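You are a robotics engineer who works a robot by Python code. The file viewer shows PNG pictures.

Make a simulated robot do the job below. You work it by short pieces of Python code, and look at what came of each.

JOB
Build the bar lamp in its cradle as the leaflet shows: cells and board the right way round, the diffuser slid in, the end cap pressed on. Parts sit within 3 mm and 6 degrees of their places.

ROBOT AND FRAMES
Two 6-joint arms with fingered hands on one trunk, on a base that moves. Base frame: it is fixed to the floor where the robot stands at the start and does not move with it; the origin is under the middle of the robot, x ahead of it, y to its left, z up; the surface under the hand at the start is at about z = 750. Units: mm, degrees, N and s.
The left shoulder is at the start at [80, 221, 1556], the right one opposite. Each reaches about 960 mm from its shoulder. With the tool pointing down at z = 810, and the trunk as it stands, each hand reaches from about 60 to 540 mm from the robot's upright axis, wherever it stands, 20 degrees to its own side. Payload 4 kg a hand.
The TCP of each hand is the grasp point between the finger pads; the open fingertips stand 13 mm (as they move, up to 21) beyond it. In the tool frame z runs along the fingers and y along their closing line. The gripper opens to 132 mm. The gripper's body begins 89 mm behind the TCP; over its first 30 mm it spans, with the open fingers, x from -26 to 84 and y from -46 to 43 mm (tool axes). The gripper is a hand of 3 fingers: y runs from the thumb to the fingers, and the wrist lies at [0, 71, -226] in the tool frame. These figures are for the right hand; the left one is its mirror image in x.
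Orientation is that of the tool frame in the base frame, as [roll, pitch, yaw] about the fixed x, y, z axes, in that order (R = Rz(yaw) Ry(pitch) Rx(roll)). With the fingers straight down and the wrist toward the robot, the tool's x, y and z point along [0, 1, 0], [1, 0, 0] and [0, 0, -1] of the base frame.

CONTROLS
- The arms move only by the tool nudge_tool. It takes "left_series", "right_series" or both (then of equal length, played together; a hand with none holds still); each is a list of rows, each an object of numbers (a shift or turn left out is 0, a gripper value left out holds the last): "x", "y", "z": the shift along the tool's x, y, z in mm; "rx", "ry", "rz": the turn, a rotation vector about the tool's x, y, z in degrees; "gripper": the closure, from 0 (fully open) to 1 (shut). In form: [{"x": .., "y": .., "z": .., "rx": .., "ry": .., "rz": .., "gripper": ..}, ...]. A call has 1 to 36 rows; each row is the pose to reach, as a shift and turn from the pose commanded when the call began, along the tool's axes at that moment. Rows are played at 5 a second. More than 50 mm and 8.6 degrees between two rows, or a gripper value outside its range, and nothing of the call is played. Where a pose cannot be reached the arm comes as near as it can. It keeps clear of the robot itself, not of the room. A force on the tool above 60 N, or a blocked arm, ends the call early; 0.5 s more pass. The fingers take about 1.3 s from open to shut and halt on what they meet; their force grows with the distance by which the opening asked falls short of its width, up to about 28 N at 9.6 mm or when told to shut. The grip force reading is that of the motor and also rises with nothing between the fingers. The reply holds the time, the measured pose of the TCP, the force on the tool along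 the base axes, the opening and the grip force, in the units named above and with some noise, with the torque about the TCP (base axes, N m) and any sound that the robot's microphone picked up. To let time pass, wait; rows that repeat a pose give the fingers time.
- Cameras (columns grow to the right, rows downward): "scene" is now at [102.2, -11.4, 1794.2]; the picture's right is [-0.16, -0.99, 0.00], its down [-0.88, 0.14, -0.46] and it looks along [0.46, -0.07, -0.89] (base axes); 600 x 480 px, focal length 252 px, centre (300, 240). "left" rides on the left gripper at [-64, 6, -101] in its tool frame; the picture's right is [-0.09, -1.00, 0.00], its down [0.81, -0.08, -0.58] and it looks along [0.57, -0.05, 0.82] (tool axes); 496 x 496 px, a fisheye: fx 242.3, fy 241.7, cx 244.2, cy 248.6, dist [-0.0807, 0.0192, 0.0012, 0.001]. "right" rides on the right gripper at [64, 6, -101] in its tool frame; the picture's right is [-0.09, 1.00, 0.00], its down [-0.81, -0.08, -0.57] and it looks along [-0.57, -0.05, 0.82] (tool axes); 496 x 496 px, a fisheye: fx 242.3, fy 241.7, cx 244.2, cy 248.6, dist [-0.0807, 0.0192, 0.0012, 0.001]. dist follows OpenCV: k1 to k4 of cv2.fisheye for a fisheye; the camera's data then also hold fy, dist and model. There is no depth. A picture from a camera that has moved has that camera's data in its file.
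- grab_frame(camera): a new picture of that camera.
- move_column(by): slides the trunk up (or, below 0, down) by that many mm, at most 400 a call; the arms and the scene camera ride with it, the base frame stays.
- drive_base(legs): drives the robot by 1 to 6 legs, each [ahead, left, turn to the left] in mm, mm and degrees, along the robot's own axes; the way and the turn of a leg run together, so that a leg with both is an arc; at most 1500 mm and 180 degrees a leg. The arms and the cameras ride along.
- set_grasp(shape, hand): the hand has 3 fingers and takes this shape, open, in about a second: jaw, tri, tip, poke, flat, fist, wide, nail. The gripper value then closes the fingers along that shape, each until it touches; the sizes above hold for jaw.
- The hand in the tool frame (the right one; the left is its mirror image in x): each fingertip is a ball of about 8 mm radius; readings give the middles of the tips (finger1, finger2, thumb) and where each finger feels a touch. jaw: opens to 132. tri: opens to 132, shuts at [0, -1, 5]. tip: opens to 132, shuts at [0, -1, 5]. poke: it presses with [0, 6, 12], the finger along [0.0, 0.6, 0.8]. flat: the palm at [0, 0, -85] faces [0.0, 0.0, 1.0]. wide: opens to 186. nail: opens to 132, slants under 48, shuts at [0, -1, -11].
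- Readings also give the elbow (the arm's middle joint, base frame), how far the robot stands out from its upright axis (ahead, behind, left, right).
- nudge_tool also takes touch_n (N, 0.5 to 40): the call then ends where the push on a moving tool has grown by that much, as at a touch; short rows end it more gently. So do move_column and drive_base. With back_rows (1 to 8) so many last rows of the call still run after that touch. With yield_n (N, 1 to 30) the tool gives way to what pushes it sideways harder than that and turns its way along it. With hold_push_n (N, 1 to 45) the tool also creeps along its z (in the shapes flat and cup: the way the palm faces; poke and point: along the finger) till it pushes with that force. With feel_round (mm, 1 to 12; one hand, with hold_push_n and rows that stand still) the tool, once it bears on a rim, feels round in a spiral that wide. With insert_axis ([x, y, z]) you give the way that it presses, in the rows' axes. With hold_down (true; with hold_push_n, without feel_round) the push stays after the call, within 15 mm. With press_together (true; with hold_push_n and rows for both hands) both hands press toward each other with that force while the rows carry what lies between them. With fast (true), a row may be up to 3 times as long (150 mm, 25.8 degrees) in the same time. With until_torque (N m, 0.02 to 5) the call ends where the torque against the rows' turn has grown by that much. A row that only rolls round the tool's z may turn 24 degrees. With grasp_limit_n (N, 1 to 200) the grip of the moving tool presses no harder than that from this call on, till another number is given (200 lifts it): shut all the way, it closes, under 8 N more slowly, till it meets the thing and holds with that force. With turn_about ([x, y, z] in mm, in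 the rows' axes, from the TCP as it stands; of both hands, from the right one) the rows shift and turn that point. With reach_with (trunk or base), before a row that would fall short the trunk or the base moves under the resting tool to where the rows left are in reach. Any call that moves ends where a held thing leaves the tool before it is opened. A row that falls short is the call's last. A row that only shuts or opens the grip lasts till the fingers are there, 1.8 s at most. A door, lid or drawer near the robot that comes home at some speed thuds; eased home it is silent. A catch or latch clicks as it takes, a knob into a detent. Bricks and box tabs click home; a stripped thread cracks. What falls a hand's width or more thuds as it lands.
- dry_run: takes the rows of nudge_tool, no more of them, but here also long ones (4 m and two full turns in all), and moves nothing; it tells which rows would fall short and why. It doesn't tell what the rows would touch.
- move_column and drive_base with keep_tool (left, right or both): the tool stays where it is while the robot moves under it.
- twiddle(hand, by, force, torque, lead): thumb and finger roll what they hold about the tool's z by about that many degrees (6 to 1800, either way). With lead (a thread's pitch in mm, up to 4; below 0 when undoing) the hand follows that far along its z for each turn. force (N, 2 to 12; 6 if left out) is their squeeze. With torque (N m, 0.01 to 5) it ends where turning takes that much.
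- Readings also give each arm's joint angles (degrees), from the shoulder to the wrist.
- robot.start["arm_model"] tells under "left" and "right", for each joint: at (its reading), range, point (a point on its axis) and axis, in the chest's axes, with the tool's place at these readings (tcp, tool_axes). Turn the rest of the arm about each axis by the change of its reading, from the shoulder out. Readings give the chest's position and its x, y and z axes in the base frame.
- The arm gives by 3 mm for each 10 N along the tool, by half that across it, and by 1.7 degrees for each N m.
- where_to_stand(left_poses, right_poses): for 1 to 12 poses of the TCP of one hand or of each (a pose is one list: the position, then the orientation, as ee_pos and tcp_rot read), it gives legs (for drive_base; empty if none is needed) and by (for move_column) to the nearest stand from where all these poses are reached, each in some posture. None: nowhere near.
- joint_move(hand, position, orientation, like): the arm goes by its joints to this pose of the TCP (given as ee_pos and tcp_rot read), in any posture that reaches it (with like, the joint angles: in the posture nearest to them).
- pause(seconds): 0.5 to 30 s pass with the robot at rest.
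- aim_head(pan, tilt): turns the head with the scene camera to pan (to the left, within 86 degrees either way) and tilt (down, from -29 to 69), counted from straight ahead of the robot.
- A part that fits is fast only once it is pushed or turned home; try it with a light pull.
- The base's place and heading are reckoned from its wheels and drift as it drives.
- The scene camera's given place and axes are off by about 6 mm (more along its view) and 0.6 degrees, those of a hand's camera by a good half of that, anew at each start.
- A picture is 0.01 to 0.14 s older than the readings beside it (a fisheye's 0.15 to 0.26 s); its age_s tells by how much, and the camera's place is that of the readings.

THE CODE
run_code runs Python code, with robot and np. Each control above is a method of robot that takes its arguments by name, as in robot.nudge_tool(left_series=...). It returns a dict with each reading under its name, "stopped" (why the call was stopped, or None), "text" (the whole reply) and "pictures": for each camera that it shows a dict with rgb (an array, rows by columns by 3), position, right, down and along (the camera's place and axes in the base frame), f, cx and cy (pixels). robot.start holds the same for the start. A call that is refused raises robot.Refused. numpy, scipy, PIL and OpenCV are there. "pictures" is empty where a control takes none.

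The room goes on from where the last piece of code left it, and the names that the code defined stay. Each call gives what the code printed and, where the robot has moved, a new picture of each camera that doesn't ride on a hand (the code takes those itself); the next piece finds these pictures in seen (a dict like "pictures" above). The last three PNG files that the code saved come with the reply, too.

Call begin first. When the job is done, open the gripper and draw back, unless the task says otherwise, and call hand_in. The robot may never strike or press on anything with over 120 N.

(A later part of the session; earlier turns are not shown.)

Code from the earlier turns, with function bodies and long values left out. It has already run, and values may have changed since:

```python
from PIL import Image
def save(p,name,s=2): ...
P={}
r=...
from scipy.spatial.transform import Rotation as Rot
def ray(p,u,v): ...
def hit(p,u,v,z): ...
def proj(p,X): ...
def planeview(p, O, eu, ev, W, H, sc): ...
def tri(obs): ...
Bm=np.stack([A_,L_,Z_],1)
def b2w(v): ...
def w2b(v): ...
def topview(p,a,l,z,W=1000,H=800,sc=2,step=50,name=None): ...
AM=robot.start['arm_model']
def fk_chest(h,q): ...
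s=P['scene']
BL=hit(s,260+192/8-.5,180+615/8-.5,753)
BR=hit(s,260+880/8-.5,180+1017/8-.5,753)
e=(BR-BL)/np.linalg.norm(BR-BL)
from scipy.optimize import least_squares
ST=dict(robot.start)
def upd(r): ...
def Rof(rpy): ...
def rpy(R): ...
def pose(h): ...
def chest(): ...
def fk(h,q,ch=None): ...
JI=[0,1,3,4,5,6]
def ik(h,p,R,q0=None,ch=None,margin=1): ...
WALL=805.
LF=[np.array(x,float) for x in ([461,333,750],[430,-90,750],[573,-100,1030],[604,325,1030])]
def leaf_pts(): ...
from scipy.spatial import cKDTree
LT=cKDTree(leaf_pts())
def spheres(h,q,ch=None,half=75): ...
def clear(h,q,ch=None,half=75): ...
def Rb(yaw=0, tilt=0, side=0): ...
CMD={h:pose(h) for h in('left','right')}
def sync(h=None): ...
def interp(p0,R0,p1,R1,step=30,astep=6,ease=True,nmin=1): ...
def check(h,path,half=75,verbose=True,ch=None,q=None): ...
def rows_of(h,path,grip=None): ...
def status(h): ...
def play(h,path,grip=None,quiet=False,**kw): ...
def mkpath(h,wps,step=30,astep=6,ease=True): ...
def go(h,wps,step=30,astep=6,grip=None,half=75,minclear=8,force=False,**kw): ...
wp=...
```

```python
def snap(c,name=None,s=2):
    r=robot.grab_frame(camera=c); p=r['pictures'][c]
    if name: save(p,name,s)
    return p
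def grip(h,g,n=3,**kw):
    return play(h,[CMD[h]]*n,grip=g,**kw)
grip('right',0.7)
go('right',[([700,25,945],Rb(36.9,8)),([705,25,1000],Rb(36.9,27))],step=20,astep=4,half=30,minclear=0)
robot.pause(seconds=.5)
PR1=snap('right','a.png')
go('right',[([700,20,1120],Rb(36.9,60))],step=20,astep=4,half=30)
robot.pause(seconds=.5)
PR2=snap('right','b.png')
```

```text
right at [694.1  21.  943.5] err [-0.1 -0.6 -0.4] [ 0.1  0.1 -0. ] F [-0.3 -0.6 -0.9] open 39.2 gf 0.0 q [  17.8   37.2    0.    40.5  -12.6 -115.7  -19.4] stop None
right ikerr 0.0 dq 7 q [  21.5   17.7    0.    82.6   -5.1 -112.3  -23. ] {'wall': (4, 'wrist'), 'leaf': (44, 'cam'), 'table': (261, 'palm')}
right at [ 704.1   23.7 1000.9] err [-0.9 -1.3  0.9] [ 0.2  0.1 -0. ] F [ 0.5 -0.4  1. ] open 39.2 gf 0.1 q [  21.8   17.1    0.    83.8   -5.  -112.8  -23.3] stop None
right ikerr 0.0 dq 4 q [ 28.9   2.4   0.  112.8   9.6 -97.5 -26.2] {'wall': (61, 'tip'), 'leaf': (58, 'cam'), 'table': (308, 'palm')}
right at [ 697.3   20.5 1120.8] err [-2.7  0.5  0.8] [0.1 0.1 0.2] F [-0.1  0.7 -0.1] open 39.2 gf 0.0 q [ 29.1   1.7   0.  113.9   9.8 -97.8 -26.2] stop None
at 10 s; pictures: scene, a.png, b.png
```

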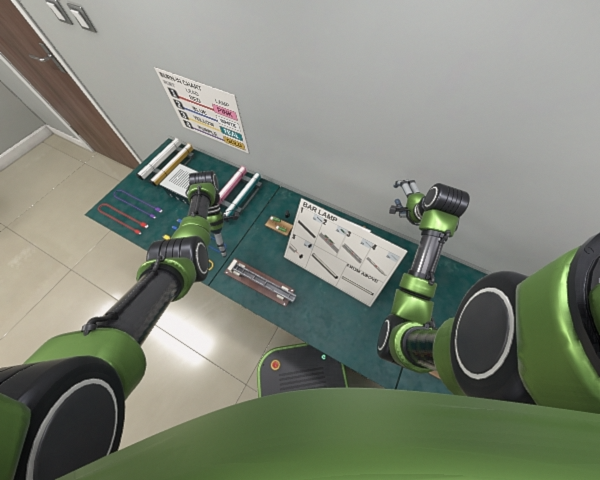

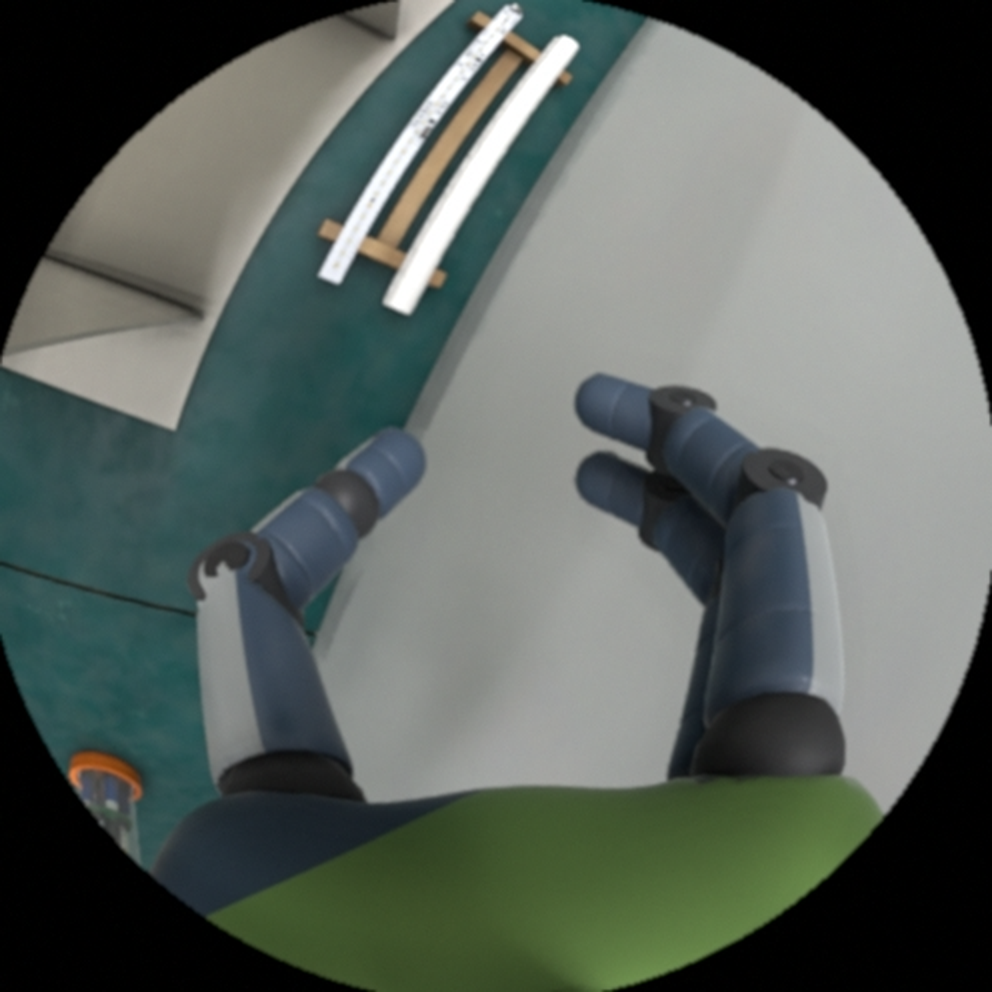

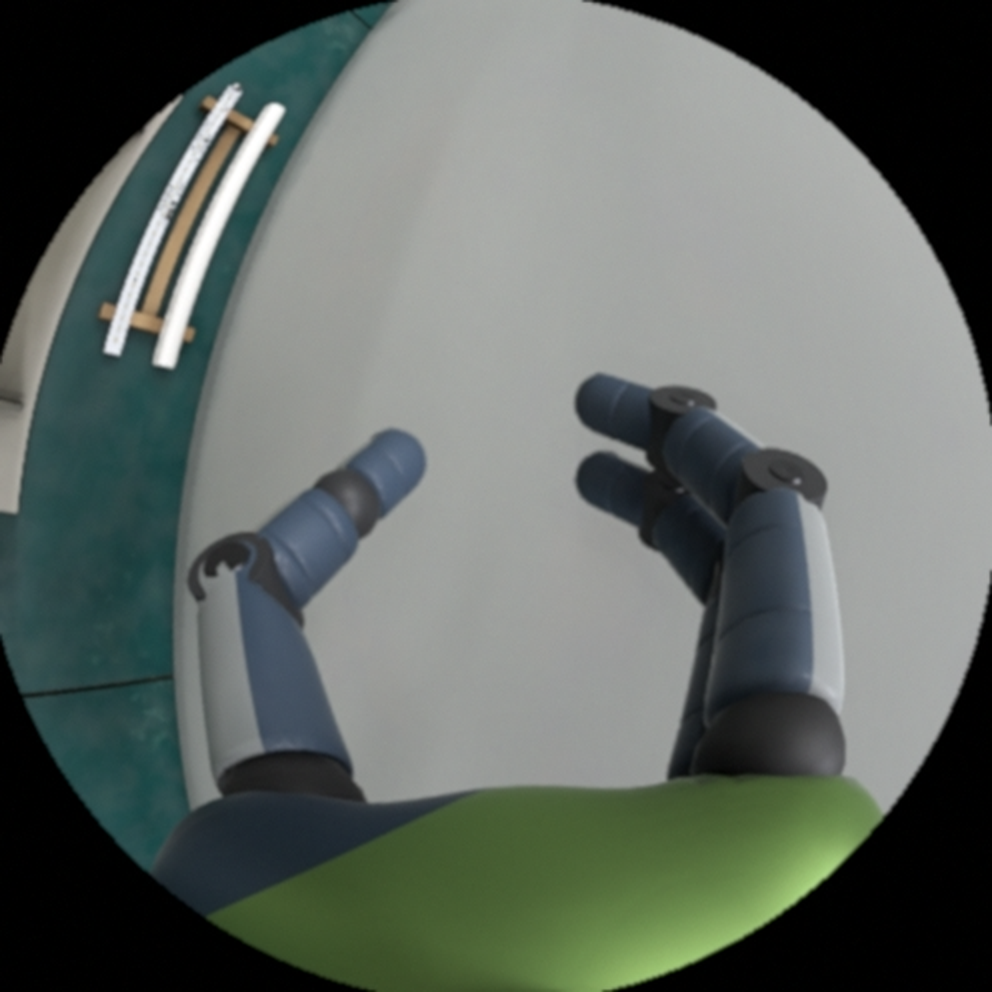

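```python
wp=[([250,600,900],Rb(60,10)),([130,640,880],Rb(140,0))]
for i in range(1,3): check('left',mkpath('left',wp[:i]))
for yaw in (120,150,180,200):
  for sd in (0,20,40):
    print(yaw,sd,end=' '); check('left',mkpath('left',[wp[0],([130,640,880],Rb(yaw,0,sd))]))
```

```text
left ikerr 0.0 dq 5 q [  13.3   25.2    0.    54.3    5.2 -109.1   10.2] {'wall': (357, 'wrist'), 'leaf': (231, 'cam'), 'table': (215, 'palm')}
left ikerr 0.0 dq 5 q [ 35.5  18.9   0.   59.   36.6 -94.6  65.1] {'wall': (357, 'wrist'), 'leaf': (231, 'cam'), 'table': (197, 'palm')}
120 0 left ikerr 0.0 dq 5 q [  34.    23.2    0.    52.4   29.8 -102.6   48.6] {'wall': (357, 'wrist'), 'leaf': (231, 'cam'), 'table': (197, 'palm')}
120 20 left ikerr 7.7 dq 11 q [ 28.9  44.7   0.   12.1  21.6 -94.4  55.6] {'wall': (357, 'wrist'), 'leaf': (231, 'cam'), 'table': (188, 'cam')}
120 40 left ikerr 55.3 dq 13 q [ 25.3  45.1   0.   12.1  16.5 -99.5  66.9] {'wall': (357, 'wrist'), 'leaf': (231, 'cam'), 'table': (185, 'cam')}
150 0 left ikerr 0.0 dq 5 q [ 36.   16.6   0.   62.3  38.8 -89.7  73.1] {'wall': (357, 'wrist'), 'leaf': (231, 'cam'), 'table': (197, 'palm')}
150 20 left ikerr 0.0 dq 5 q [ 34.2  39.2   0.   22.   35.5 -89.2  76.6] {'wall': (357, 'wrist'), 'leaf': (231, 'cam'), 'table': (182, 'cam')}
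150 40 left ikerr 51.3 dq 11 q [ 33.   44.7   0.   12.1  33.3 -91.8  84.3] {'wall': (357, 'wrist'), 'leaf': (231, 'cam'), 'table': (184, 'cam')}
180 0 left ikerr 0.0 dq 5 q [ 35.8  10.1   0.   71.3  40.1 -72.4  97.8] {'wall': (357, 'wrist'), 'leaf': (231, 'cam'), 'table': (197, 'palm')}
180 20 left ikerr 0.0 dq 5 q [ 38.4  25.7   0.   45.9  44.  -81.9 101.5] {'wall': (357, 'wrist'), 'leaf': (231, 'cam'), 'table': (182, 'cam')}
180 40 left ikerr 31.1 dq 10 q [ 40.   42.8   0.   12.1  47.6 -81.2  98.8] {'wall': (357, 'wrist'), 'leaf': (231, 'cam'), 'table': (168, 'cam')}
200 0 left ikerr 0.0 dq 5 q [ 34.3   6.5   0.   75.9  35.3 -60.  116.9] {'wall': (357, 'wrist'), 'leaf': (231, 'cam'), 'table': (197, 'palm')}
200 20 left ikerr 0.0 dq 5 q [ 40.1  18.4   0.   57.4  45.6 -72.3 117.2] {'wall': (357, 'wrist'), 'leaf': (231, 'cam'), 'table': (182, 'cam')}
200 40 left ikerr 17.4 dq 9 q [ 44.   40.8   0.   12.1  56.1 -73.3 106.8] {'wall': (357, 'wrist'), 'leaf': (231, 'cam'), 'table': (151, 'cam')}
at 10 s; pictures: none, as the robot has not moved
```

```python
go('left',[wp[0],([130,640,880],Rb(170,0,20))])
robot.pause(seconds=.5)
PL1=snap('left','a.png')
```

```text
left ikerr 0.0 dq 5 q [ 37.2  29.6   0.   39.4  41.9 -85.7  93.6] {'wall': (357, 'wrist'), 'leaf': (231, 'cam'), 'table': (182, 'cam')}
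left at [128.3 640.  881.4] err [-1.7  0.   1.4] [-0.3 -0.  -0.1] F [0.7 0.6 0. ] open 131.7 gf 0.1 q [ 37.7  28.5   0.   42.   41.8 -87.2  94.1] stop None
at 17 s; pictures: scene, a.png
```

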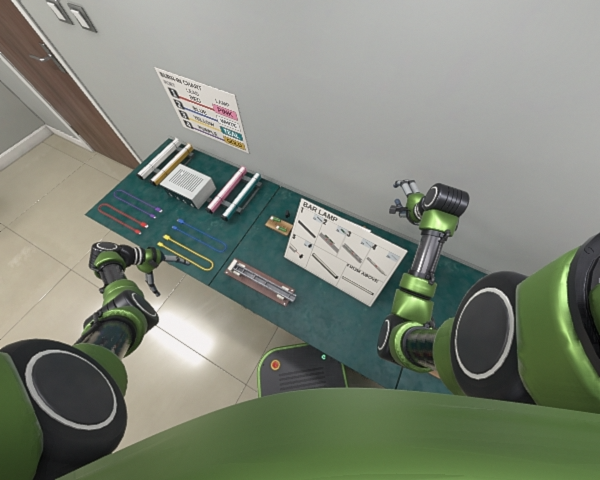

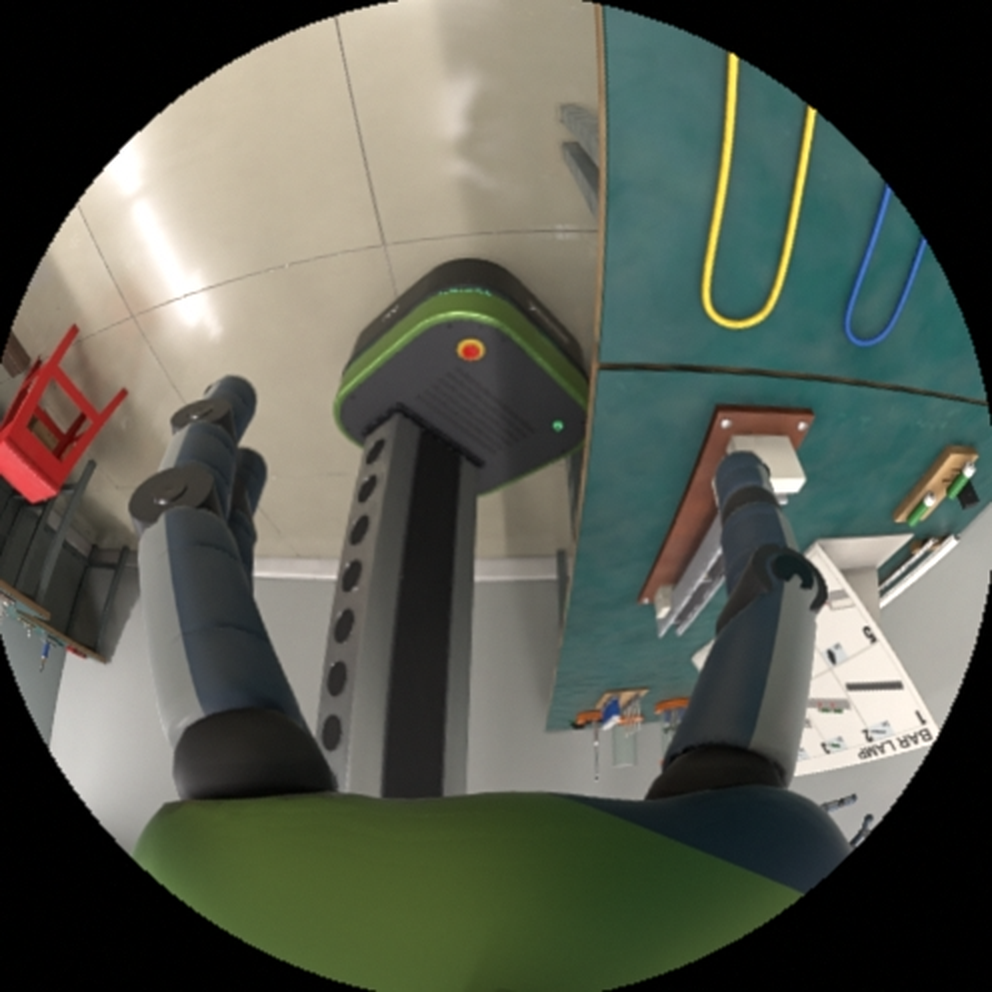

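```python
for n,(u,v) in dict(leg=(568,143),leg2=(563,552),basecorner=(465,260)).items(): print(n,w2b(hit(PL1,u/2,v/2,0)))
print(tri([(PL1,470/2,350/2),(P['scene'],275.5,365)]), tri([(PL1,558/2,426/2),(P['scene'],323.5,357)]))
z=tri([(PL1,470/2,350/2),(P['scene'],275.5,365)])[0][2]
for n,(u,v) in dict(col1=(415,420),col2=(478,462),fl=(462,312),left=(340,410)).items(): print(n,hit(PL1,u/2,v/2,z))
for u,v in((258,380),(300,345),(345,375)): print(hit(P['scene'],u,v,z))
topview(PR1,700,200,770,1200,500,3,name='a.png')
topview(PR2,700,200,770,1200,500,3,name='b.png')
```

```text
leg [243.4 537.8   0. ]
leg2 [  260.4 -1049.6     0. ]
basecorner [ 16.2 264.6   0. ]
(array([147.5, 124.4, 240.6]), [array([2.7, 0.1]), array([-1.1,  1.6])]) (array([ 146.1, -148.5,  238.2]), [array([1.8, 0.1]), array([-0.6,  1.3])])
col1 [-80.5  71.4 240.6]
col2 [ -75.8 -122.5  240.6]
fl [189.9 203.9 240.6]
left [-180.   206.5  240.6]
[ 97.2 218.9 240.6]
[234.4 -32.6 240.6]
[  46.5 -250.7  240.6]
at 17 s; pictures: a.png, b.png
```

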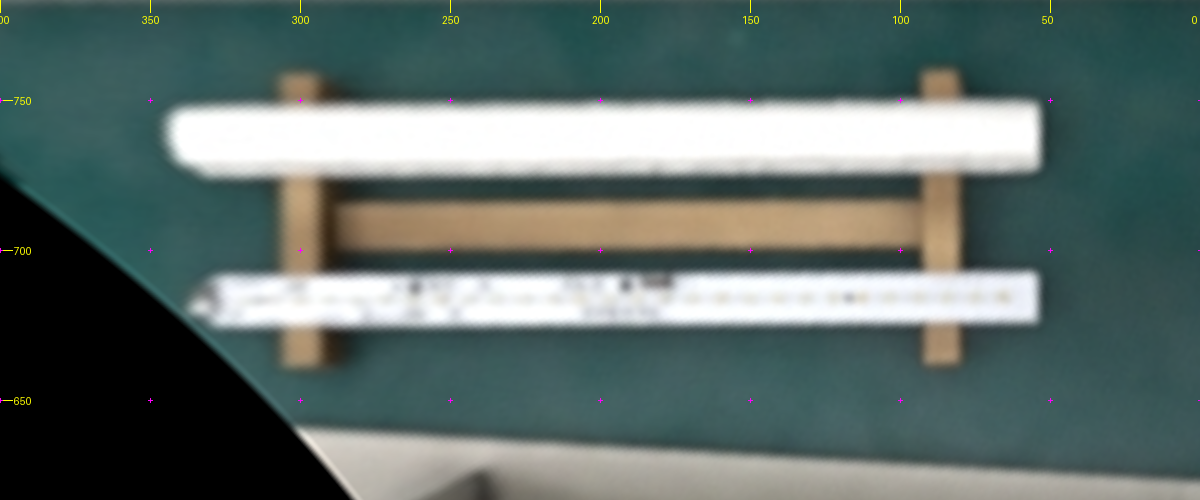

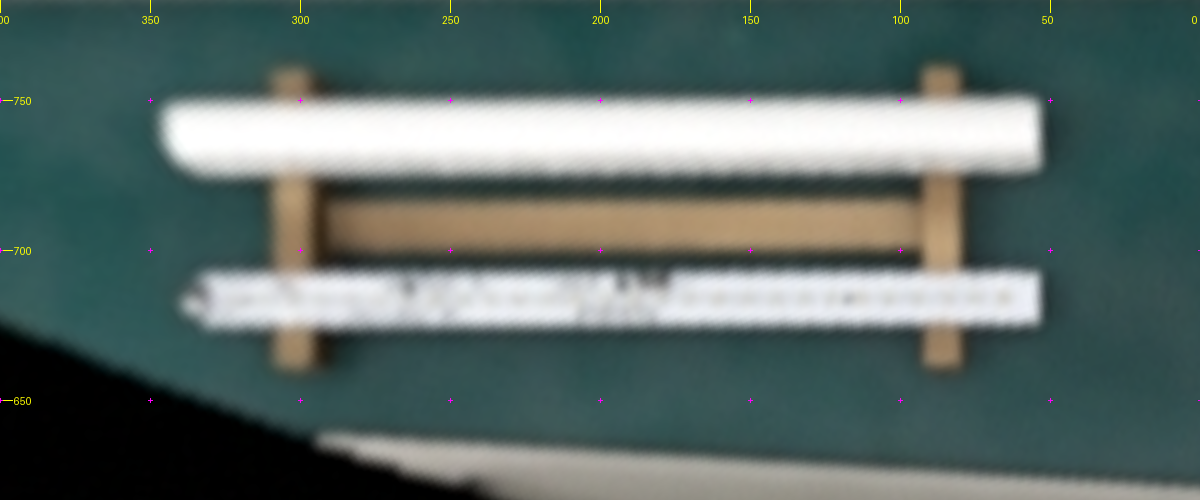

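```python
go('left',[([200,560,1000],Rb(60,25))])
r=upd(robot.drive_base(legs=[[90,120,0],[0,0,-36.8],[60,0,0]]))
sync(); print(r['text'])
upd(robot.aim_head(pan=0,tilt=60))
PS2=snap('scene','a.png')
```

```text
left ikerr 13.5 dq 5 q [  13.5    1.6    0.   102.     2.6 -116.    10.6] {'wall': (530, 'cam'), 'leaf': (363, 'cam'), 'table': (185, 'cam')}
Traceback (most recent call last):
  File "code11", line 2, in <module>
    go('left',[([200,560,1000],Rb(60,25))])
    ~~^^^^^^^^^^^^^^^^^^^^^^^^^^^^^^^^^^^^^
  File "code5", line 89, in go
    if not force and (e>4 or min(v[0] for v in w.values())<minclear): raise RuntimeError('path not ok')
                                                                      ^^^^^^^^^^^^^^^^^^^^^^^^^^^^^^^^^
RuntimeError: path not ok
at 17 s; pictures: none, as the robot has not moved
```

```python
go('left',[([230,600,990],Rb(60,35))])
r=upd(robot.drive_base(legs=[[90,120,0],[0,0,-36.8],[60,0,0]]))
sync(); print(r['text'])
upd(robot.aim_head(pan=0,tilt=60))
PS2=snap('scene','a.png')
```

```text
left ikerr 0.0 dq 5 q [  13.     4.4    0.    96.9    0.8 -106.3   10.3] {'wall': (511, 'cam'), 'leaf': (354, 'cam'), 'table': (185, 'cam')}
left at [227.6 599.2 990.6] err [-2.4 -0.8  0.6] [-0.1 -0.2 -0.1] F [-0.6  0.   0. ] open 131.7 gf 0.1 q [  13.4    3.8    0.    98.2    1.1 -106.8    9.9] stop None
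time_s: 27.6
left_ee_pos: [780.9, 42.5, 992.6]
left_tcp_rot: [145.1, 0.3, 77.0]
left_ft_force: [-0.1, 0.4, 0.1]
left_ft_torque: [0.03, -0.02, -0.05]
left_opening: 131.7
left_grip_force: 0.0
left_shape: jaw
left_fingertips: [[-11.4, 73.2, 5.0], [13.0, 74.0, 4.9], [0.4, -74.3, 4.5]]
left_joint angles: [13.5, 3.8, 0.0, 98.1, 1.1, -106.8, 9.9]
left_elbow: [394.2, 192.8, 1183.1]
right_ee_pos: [362.4, -574.5, 1121.1]
right_tcp_rot: [119.8, -0.1, 53.8]
right_ft_force: [0.0, -0.2, 1.1]
right_ft_torque: [0.04, 0.01, 0.01]
right_opening: 39.2
right_grip_force: 0.1
right_shape: jaw
right_fingertips: [[11.3, 26.8, 5.5], [-12.2, 26.7, 6.0], [0.3, -29.1, 3.9]]
right_joint angles: [29.1, 1.7, 0.0, 113.8, 9.8, -97.7, -26.3]
right_elbow: [94.3, -185.9, 1181.1]
trunk travel left (down, up): [-808.0, 32.0]
robot x, y, heading: [141.1, 84.7, -36.2]
stands out: [617.0, 290.0, 390.0, 455.0]
chest position: [140.9, 83.6, 1556.6]
chest axes: [[0.8077, -0.5897, 0.0], [0.5897, 0.8077, 0.0001], [0.0, -0.0001, 1.0]]
head pan, tilt: [-9.0, 62.2]
at 29 s; pictures: scene, a.png
```

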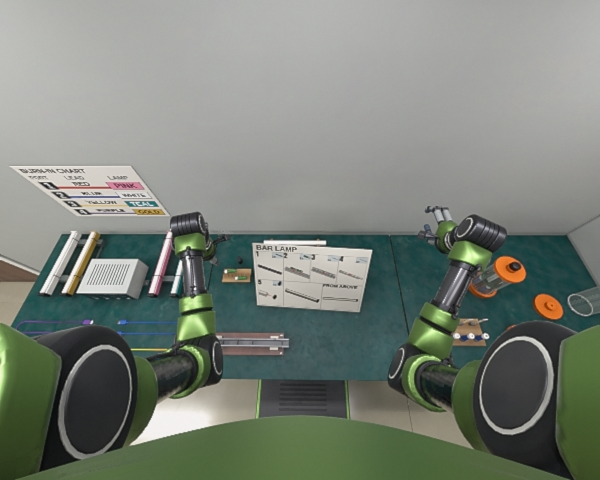

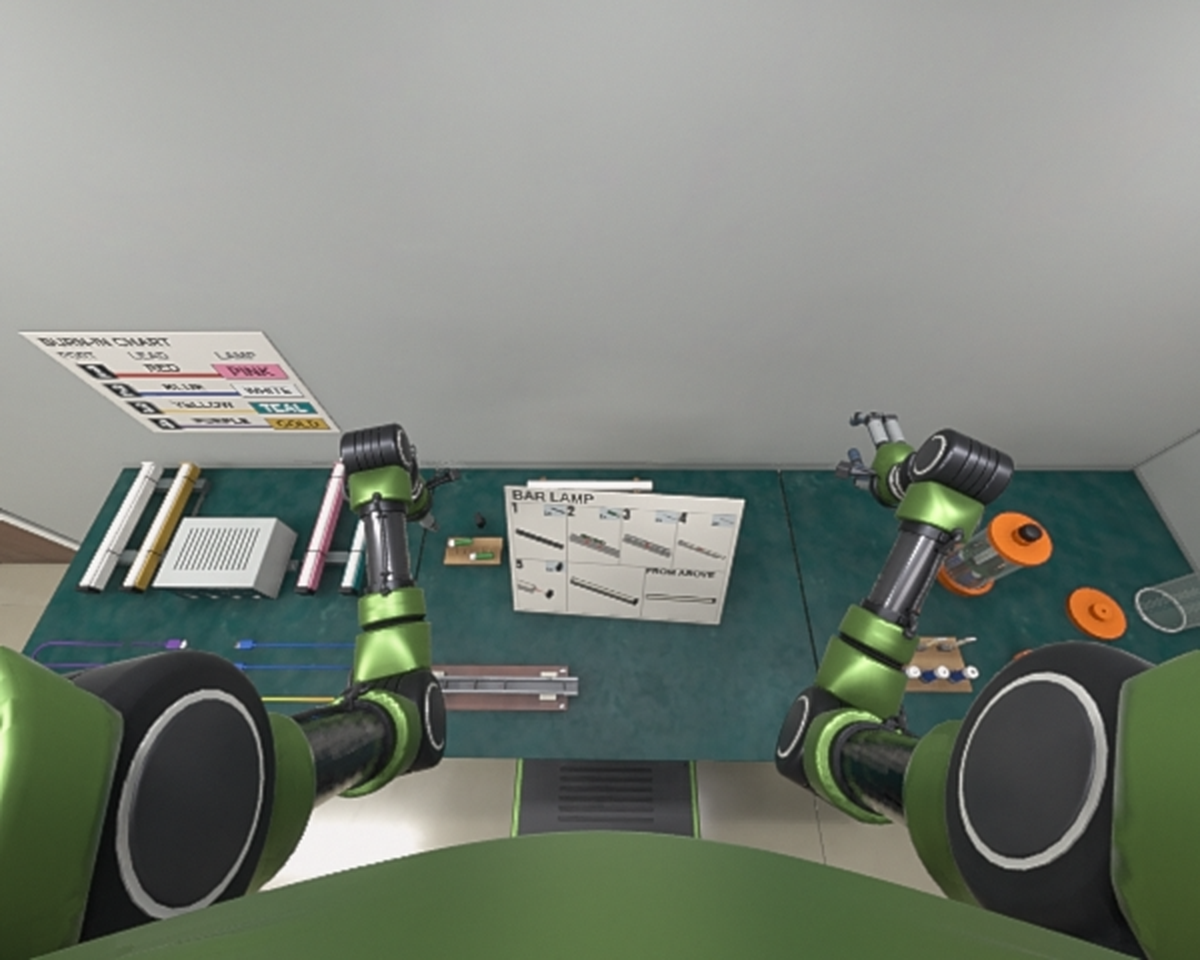

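```python
s=P['scene']
def h2(u,v): return (u/2-.25,v/2-.25)
for n,a,b in (('chartTL',(309,135),(20,332)),('chartTR',(469,188),(262,332)),('chartBR',(497,305),(341,431)),('leafTL',(603,397),(505,486)),('leafBL',(568,513),(514,609)),('leafBR',(740,614),(720,623))):
    X,res=tri([(s,*h2(*a)),(PS2,*h2(*b))]); print(n,w2b(X),res)
print(w2b(hit(PS2,*h2(745,499),1025)),w2b(hit(PS2,*h2(505,486),1025)))
print('robot',w2b(ST['robot x, y, heading'][:2]+[0]))
topview(PS2,500,200,750,1200,900,1.2,name='a.png')
CAM={'left':dict(pos=np.array([-64,6,-101.]),along=np.array([.57,-.05,.82]),right=np.array([-.09,-1,0]),down=np.array([.81,-.08,-.58])),
     'right':dict(pos=np.array([64,6,-101.]),along=np.array([-.57,-.05,.82]),right=np.array([-.09,1,0]),down=np.array([-.81,-.08,-.57]))}
def tcp_for_cam(h,camb,R): return np.asarray(camb,float)-w2b(R@CAM[h]['pos'])
for yaw,tl,sd in ((-90,0,30),(-90,0,40),(-90,0,50),(-80,0,45),(-100,0,45)):
    R=Rb(yaw,tl,sd); t=tcp_for_cam('left',[340,200,1010],R); print(yaw,sd,t,w2b(R@CAM['left']['along']))
    print(ik('left',b2w(t),R))
for yaw,tl,sd in ((0,60,0),(0,60,-30),(-20,55,-20),(-30,55,0)):
    R=Rb(yaw,tl,sd); t=tcp_for_cam('left',[340,200,1010],R); print(yaw,tl,sd,t,w2b(R@CAM['left']['along']))
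    print(ik('left',b2w(t),R))
```

```text
chartTL [ 686.   960.5 1291.3] [array([-2.9, -0.6]), array([ 4.4, -0.5])]
chartTR [ 744.9  673.  1243.3] [array([-2.6,  0.6]), array([ 2.8, -1.6])]
chartBR [778.3 700.9 934.8] [array([-1.6,  0.4]), array([ 1.6, -1.1])]
leafTL [ 608.7  327.7 1009.5] [array([-1.4,  0.6]), array([ 1.2, -1.2])]
leafBL [454.1 333.2 763.4] [array([-1.1,  0.4]), array([ 1., -1.])]
leafBR [434.3 -92.5 737.8] [array([-0.2,  0.1]), array([ 0.1, -0.2])]
[ 574.7  -90.8 1025. ] [ 595.   327.9 1025. ]
robot [ 62.1 152.4   0. ]
-90 30 [445.9 206.  954.5] [ 0.9  0.1 -0.4]
(array([ -51.4,  -10.8,    0. ,  102. ,  -46.9, -105.6,  -35.5]), np.float64(2.3240316853310365e-13))
-90 40 [453.9 206.  973.8] [ 1.   0.1 -0.3]
(array([ -55.1,  -13. ,    0. ,  103.4,  -52.9, -103.8,  -27.7]), np.float64(8.908575660684959e-13))
-90 50 [458.5 206.  994.1] [ 1.   0.1 -0.1]
(array([ -58.9,  -14.8,    0. ,  103.6,  -59.3, -103.1,  -19.4]), np.float64(5.733684550401228e-13))
-80 45 [453.9 226.2 983.8] [ 1.   0.2 -0.2]
(array([ -55.8,  -12.1,    0. ,  102.1,  -54.6, -110.7,  -18.6]), np.float64(3.2567015437830656e-13))
-100 45 [455.9 185.6 983.8] [ 1.  -0.1 -0.2]
(array([-57.8, -15.9,   0. , 105.2, -56.9, -95.5, -28.5]), np.float64(1.110718010193179e-12))
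0 60 0 [424.5 264.  954.3] [ 0.7  0.6 -0.5]
(array([-41.8, -31.5,   0. , 113. , -14.1, -66.8,  44.9]), np.float64(1.9133880683957087e-13))
0 60 -30 [440.5 204.9 945.1] [ 0.8  0.1 -0.5]
(array([-19.4, -29. ,   0. , 107.4,  19.5, -57.9, -12.3]), np.float64(1.7297913566613674e-13))
-20 55 -20 [435.4 192.5 938.1] [ 0.8 -0.  -0.6]
(array([-18.6, -25. ,   0. , 107.4,  16.6, -70.6, -21. ]), np.float64(1.7622487053224332e-13))
-30 55 0 [440.7 215.8 947.2] [ 0.8  0.2 -0.5]
(array([-26.7, -27.2,   0. , 111.7,   1.1, -69.5,  -4.3]), np.float64(4.882444320752998e-13))
at 29 s; pictures: a.png
```

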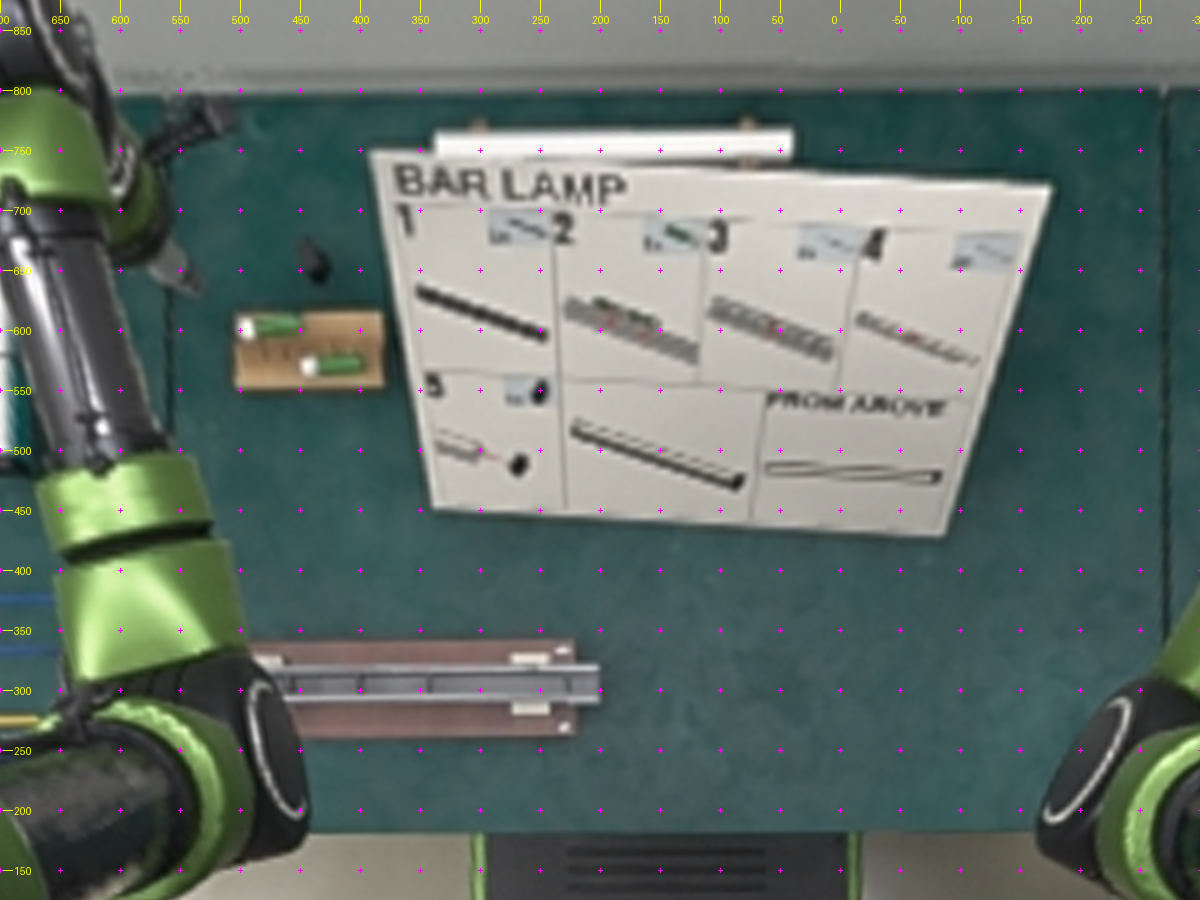

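```python
def dry(h,path):
    t=robot.dry_run(**{h+'_series':rows_of(h,path[-36:] if len(path)<=36 else path[::int(np.ceil(len(path)/35))]+[path[-1]])})['text']
    print(t.split('\n')[0]); return 'would fall short' not in t
R=Rb(0,58,-20)
wp=[([480,480,960],Rb(10,45)),([440,400,940],Rb(0,55,-10)),([480,240,935],R)]
path=mkpath('left',wp); check('left',path); dry('left',path)
```

```text
left ikerr 0.0 dq 7 q [-16.8 -24.8   0.  105.5  11.6 -61.6  -3.1] {'wall': (141, 'tip'), 'leaf': (38, 'tip'), 'table': (194, 'palm')}
left hand would fall short: row 10, 11, 12, 13, 14, 15, 16, 17, 18, 19, 20, 21 (row 10: the arm would meet the robot's body; short by 9.0 mm and 2.0 degrees; another posture of the arm reaches the last pose; with reach_with the robot looks for a place from which the rows are in reach)
at 29 s; pictures: scene
```

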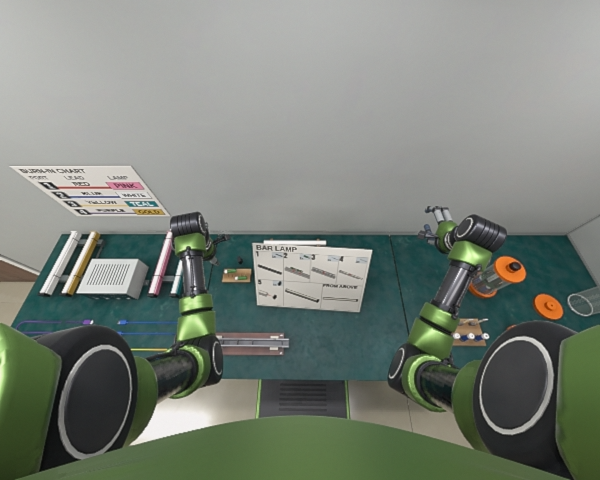

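```python
q=np.array(ST['left_joint angles'])
for i,(p,R_) in enumerate(path):
    q,e=ik('left',p,R_,q); print(i+1,w2b(p),q)
def dryq(h,qt,n=20):
    q0=np.array(ST[h+'_joint angles']); qt=np.array(qt,float)
    path=[fk(h,q0+(qt-q0)*t)[:2] for t in np.arange(1,n+1)/n]
    print(qt,end=' '); return dry(h,path)
for qt in ([0,-20,0,100,0,-70,0],[0,-30,0,100,0,-70,0],[0,-45,0,100,0,-70,0],[-20,-10,0,100,0,-70,0],[-20,-20,0,100,0,-70,0],[-45,0,0,90,0,-70,0],[-45,-20,0,90,0,-70,0],[-70,10,0,70,0,-70,0],[20,-30,0,100,0,-70,0]):
    dryq('left',qt)
```

```text
1 [591.1 501.3 990.4] [  13.6    2.7    0.    98.9    1.  -106.     8.8]
2 [575.2 498.3 986.1] [  14.1   -0.7    0.   101.6    0.8 -104.1    6.4]
3 [551.4 493.7 979.6] [  14.9   -5.6    0.   105.3    0.5 -100.8    2.7]
4 [527.6 489.1 973. ] [ 16.  -10.6   0.  108.4   0.4 -96.9  -1.2]
5 [503.8 484.6 966.5] [ 17.5 -15.4   0.  110.9   0.5 -92.6  -5.4]
6 [487.9 481.5 962.2] [ 18.7 -18.5   0.  112.2   0.7 -89.5  -8.5]
7 [480. 480. 960.] [ 19.3 -20.1   0.  112.8   0.8 -87.9 -10.1]
8 [476.7 473.4 958.4] [ 19.4 -21.1   0.  113.1   1.7 -86.4 -11.6]
9 [470. 460. 955.] [ 19.6 -23.2   0.  113.4   3.5 -83.5 -14.9]
10 [460. 440. 950.] [ 20.  -26.1   0.  113.4   6.5 -79.1 -20.2]
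11 [450. 420. 945.] [ 20.5 -28.5   0.  112.9   9.7 -75.  -26. ]
12 [443.3 406.6 941.6] [ 20.8 -30.    0.  112.4  12.  -72.4 -30.2]
13 [440. 400. 940.] [ 20.9 -30.6   0.  112.   13.1 -71.1 -32.3]
14 [442.2 391.2 939.7] [ 18.6 -30.7   0.  111.9  13.2 -70.5 -30.5]
15 [446.7 373.3 939.2] [ 13.9 -30.6   0.  111.5  13.2 -69.3 -26.9]
16 [453.3 346.7 938.3] [  7.  -30.2   0.  110.8  13.1 -67.5 -21.5]
17 [460.  320.  937.5] [  0.3 -29.3   0.  109.8  12.8 -65.8 -16.2]
18 [466.7 293.3 936.7] [ -5.9 -28.1   0.  108.6  12.4 -64.3 -11.3]
19 [473.3 266.7 935.8] [-11.7 -26.6   0.  107.2  12.  -62.9  -6.9]
20 [477.8 248.8 935.3] [-15.2 -25.4   0.  106.1  11.8 -62.   -4.3]
21 [480. 240. 935.] [-16.8 -24.8   0.  105.5  11.6 -61.6  -3.1]
[  0. -20.   0. 100.   0. -70.   0.] every row is in reach
[  0. -30.   0. 100.   0. -70.   0.] every row is in reach
[  0. -45.   0. 100.   0. -70.   0.] every row is in reach
[-20. -10.   0. 100.   0. -70.   0.] every row is in reach
[-20. -20.   0. 100.   0. -70.   0.] every row is in reach
[-45.   0.   0.  90.   0. -70.   0.] every row is in reach
[-45. -20.   0.  90.   0. -70.   0.] every row is in reach
[-70.  10.   0.  70.   0. -70.   0.] every row is in reach
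[ 20. -30.   0. 100.   0. -70.   0.] left hand would fall short: row 18, 19, 20 (row 18: the arm would meet the robot's body; short by 13.0 mm and 0.0 degrees; no clear posture reaches the last pose from here; it does with the base 71.0 mm ahead and 71.0 to the left; it does with the tool turned by [4.0, 14.0, 0.0] degrees about the base axes; with reach_with the robot looks for a place from which the rows are in reach)
at 29 s; pictures: scene
```

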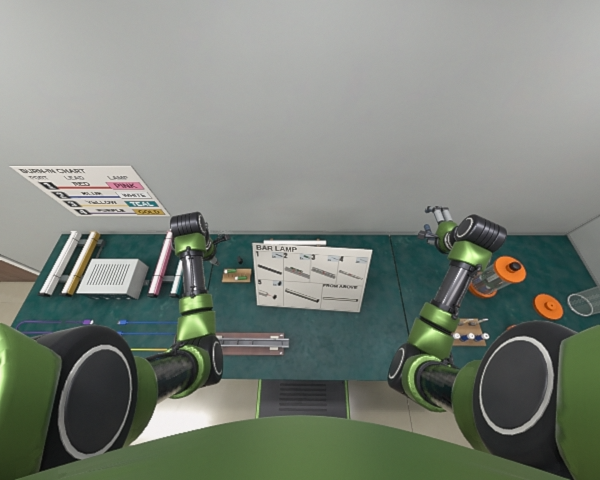

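```python
def go(h,wps,step=30,astep=6,grip=None,half=75,minclear=8,force=False,dryrun=True,**kw):
    path=mkpath(h,wps,step,astep)
    e,w,q=check(h,path,half)
    if not force and (e>4 or min(v[0] for v in w.values())<minclear): raise RuntimeError('path not ok')
    if dryrun and not dry(h,path) and not force: raise RuntimeError('dry run not ok')
    return play(h,path,grip,**kw)
def dry(h,path):
    t=robot.dry_run(**{h+'_series':rows_of(h,path if len(path)<=36 else path[::int(np.ceil(len(path)/35))]+[path[-1]])})['text']
    ok='would fall short' not in t
    if not ok: print(t.split('\n')[0])
    return ok
def look(c,name=None,s=2):
    upd(robot.pause(seconds=.5)); return snap(c,name,s)
R=Rb(0,58,-20)
go('left',[([480,440,960],Rb(10,45)),([465,330,940],Rb(0,55,0)),([480,220,935],R)])
V1=look('left','a.png')
LO=b2w([457,333,755]); Lu=b2w([431,-90,755])-LO; Lu/=np.linalg.norm(Lu); Lv=b2w([604,326,1015])-LO; Lv-=Lu*(Lv@Lu); Lv/=np.linalg.norm(Lv)
def leafview(p,u,v,W=1200,H=900,sc=3,name='b.png'):
    Image.fromarray(planeview(p,LO+Lu*u+Lv*v,Lu,-Lv,W,H,sc)).save(name)
leafview(V1,190,150)
```

```text
left ikerr 0.0 dq 7 q [-21.9 -23.8   0.  104.9   9.7 -61.    2.6] {'wall': (141, 'tip'), 'leaf': (37, 'tip'), 'table': (194, 'palm')}
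left at [481.4 219.9 933.8] err [ 1.4 -0.1 -1.2] [ 0.1 -0.1 -0. ] F [-0.7 -0.4  0. ] open 131.7 gf 0.0 q [-22.1 -24.1   0.  105.    9.5 -60.6   2.6] stop None
at 34 s; pictures: scene, a.png, b.png
```

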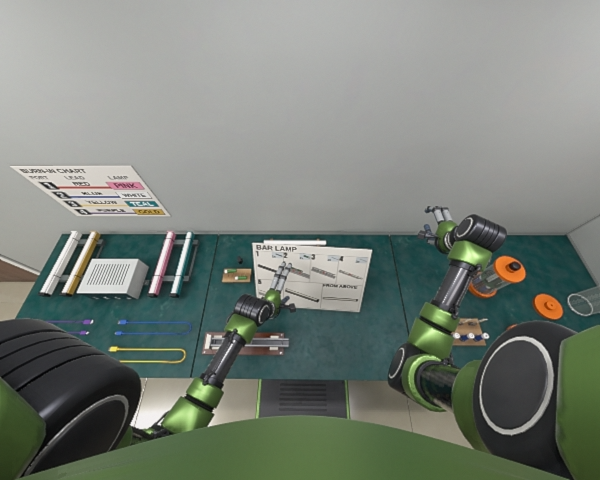

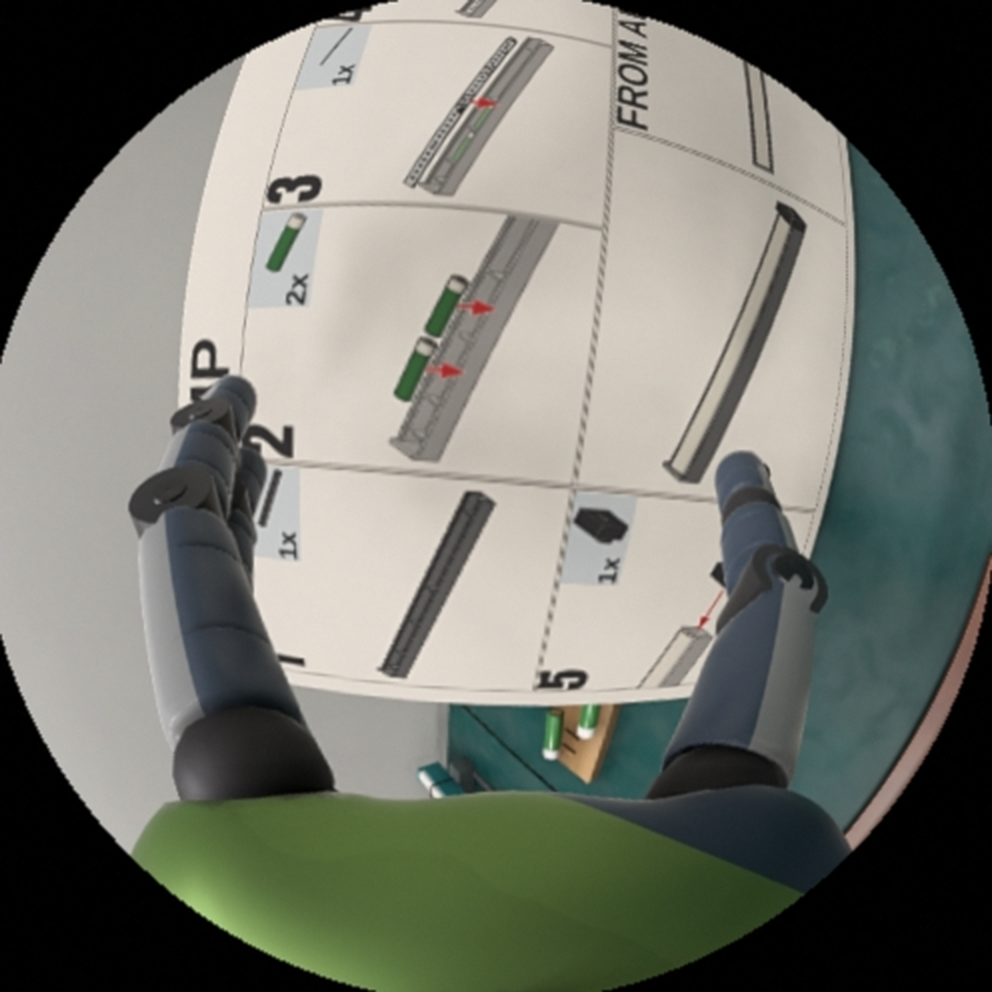

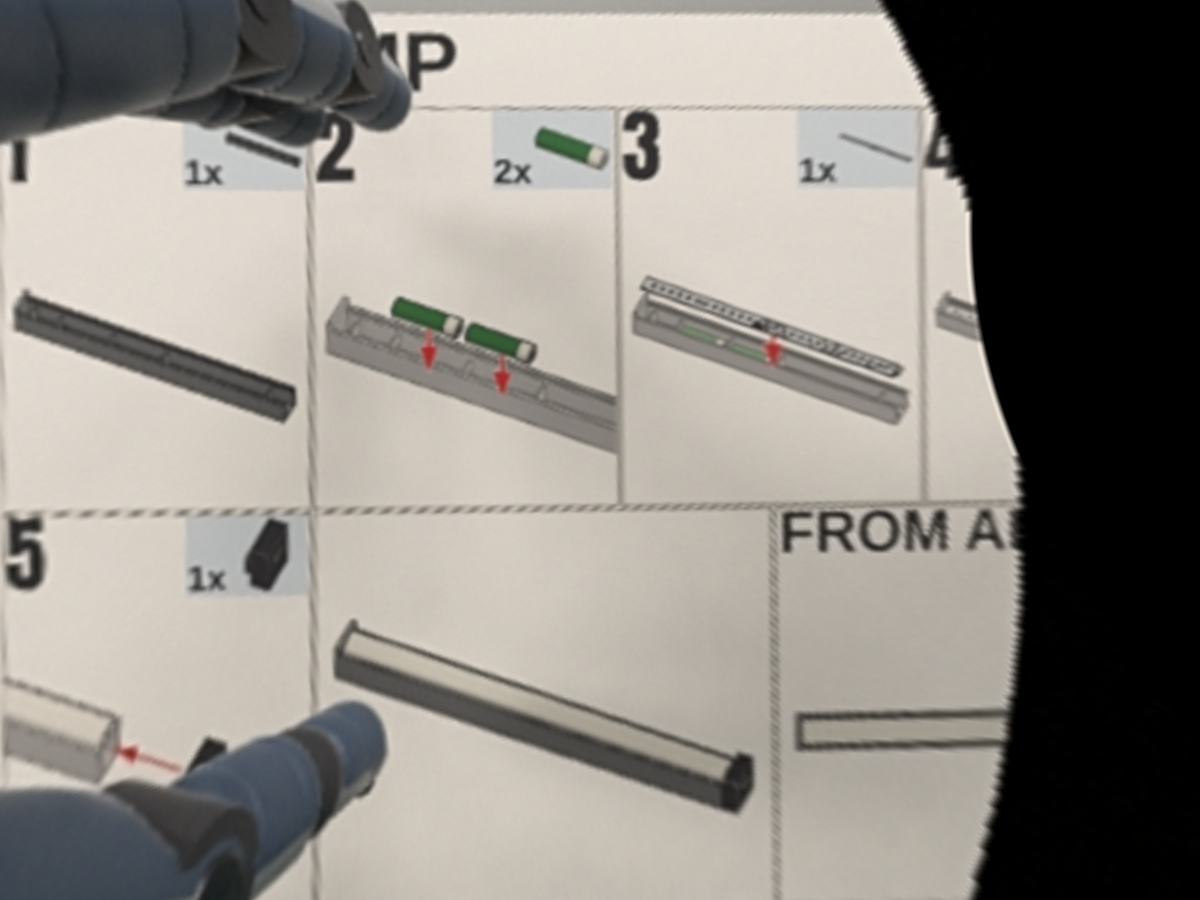

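```python
R=Rb(0,58,-5)
go('left',[([492,130,925],R)],step=20)
V2=look('left')
leafview(V2,262,195,1300,800,9,'a.png')
go('left',[([482,20,925],Rb(-4,58,-10))],step=20)
V3=look('left')
leafview(V3,365,195,1300,800,9,'b.png')
leafview(V3,330,110,1300,1000,5,'c.png')
```

```text
left ikerr 0.0 dq 10 q [-48.8 -10.8   0.   94.2 -11.2 -68.9  46.9] {'wall': (259, 'tip'), 'leaf': (19, 'tip'), 'table': (188, 'palm')}
left at [492.9 131.  924. ] err [ 0.9  1.  -1. ] [-0.1  0.   0.1] F [-0.9 -0.1  0.4] open 131.7 gf 0.1 q [-49.2 -11.1   0.   94.4 -11.5 -68.7  47.6] stop None
left ikerr 0.0 dq 2 q [-57.7  -1.4   0.   84.8  -9.8 -66.9  47.8] {'wall': (260, 'tip'), 'leaf': (19, 'tip'), 'table': (187, 'palm')}
left at [481.   17.8 923.8] err [-1.  -2.2 -1.2] [ 0.2 -0.1  0.2] F [ 0.1  0.1 -0.7] open 131.7 gf 0.0 q [-58.6  -1.6   0.   84.6 -10.6 -66.7  49.2] stop None
at 39 s; pictures: scene, a.png, b.png, c.png
```

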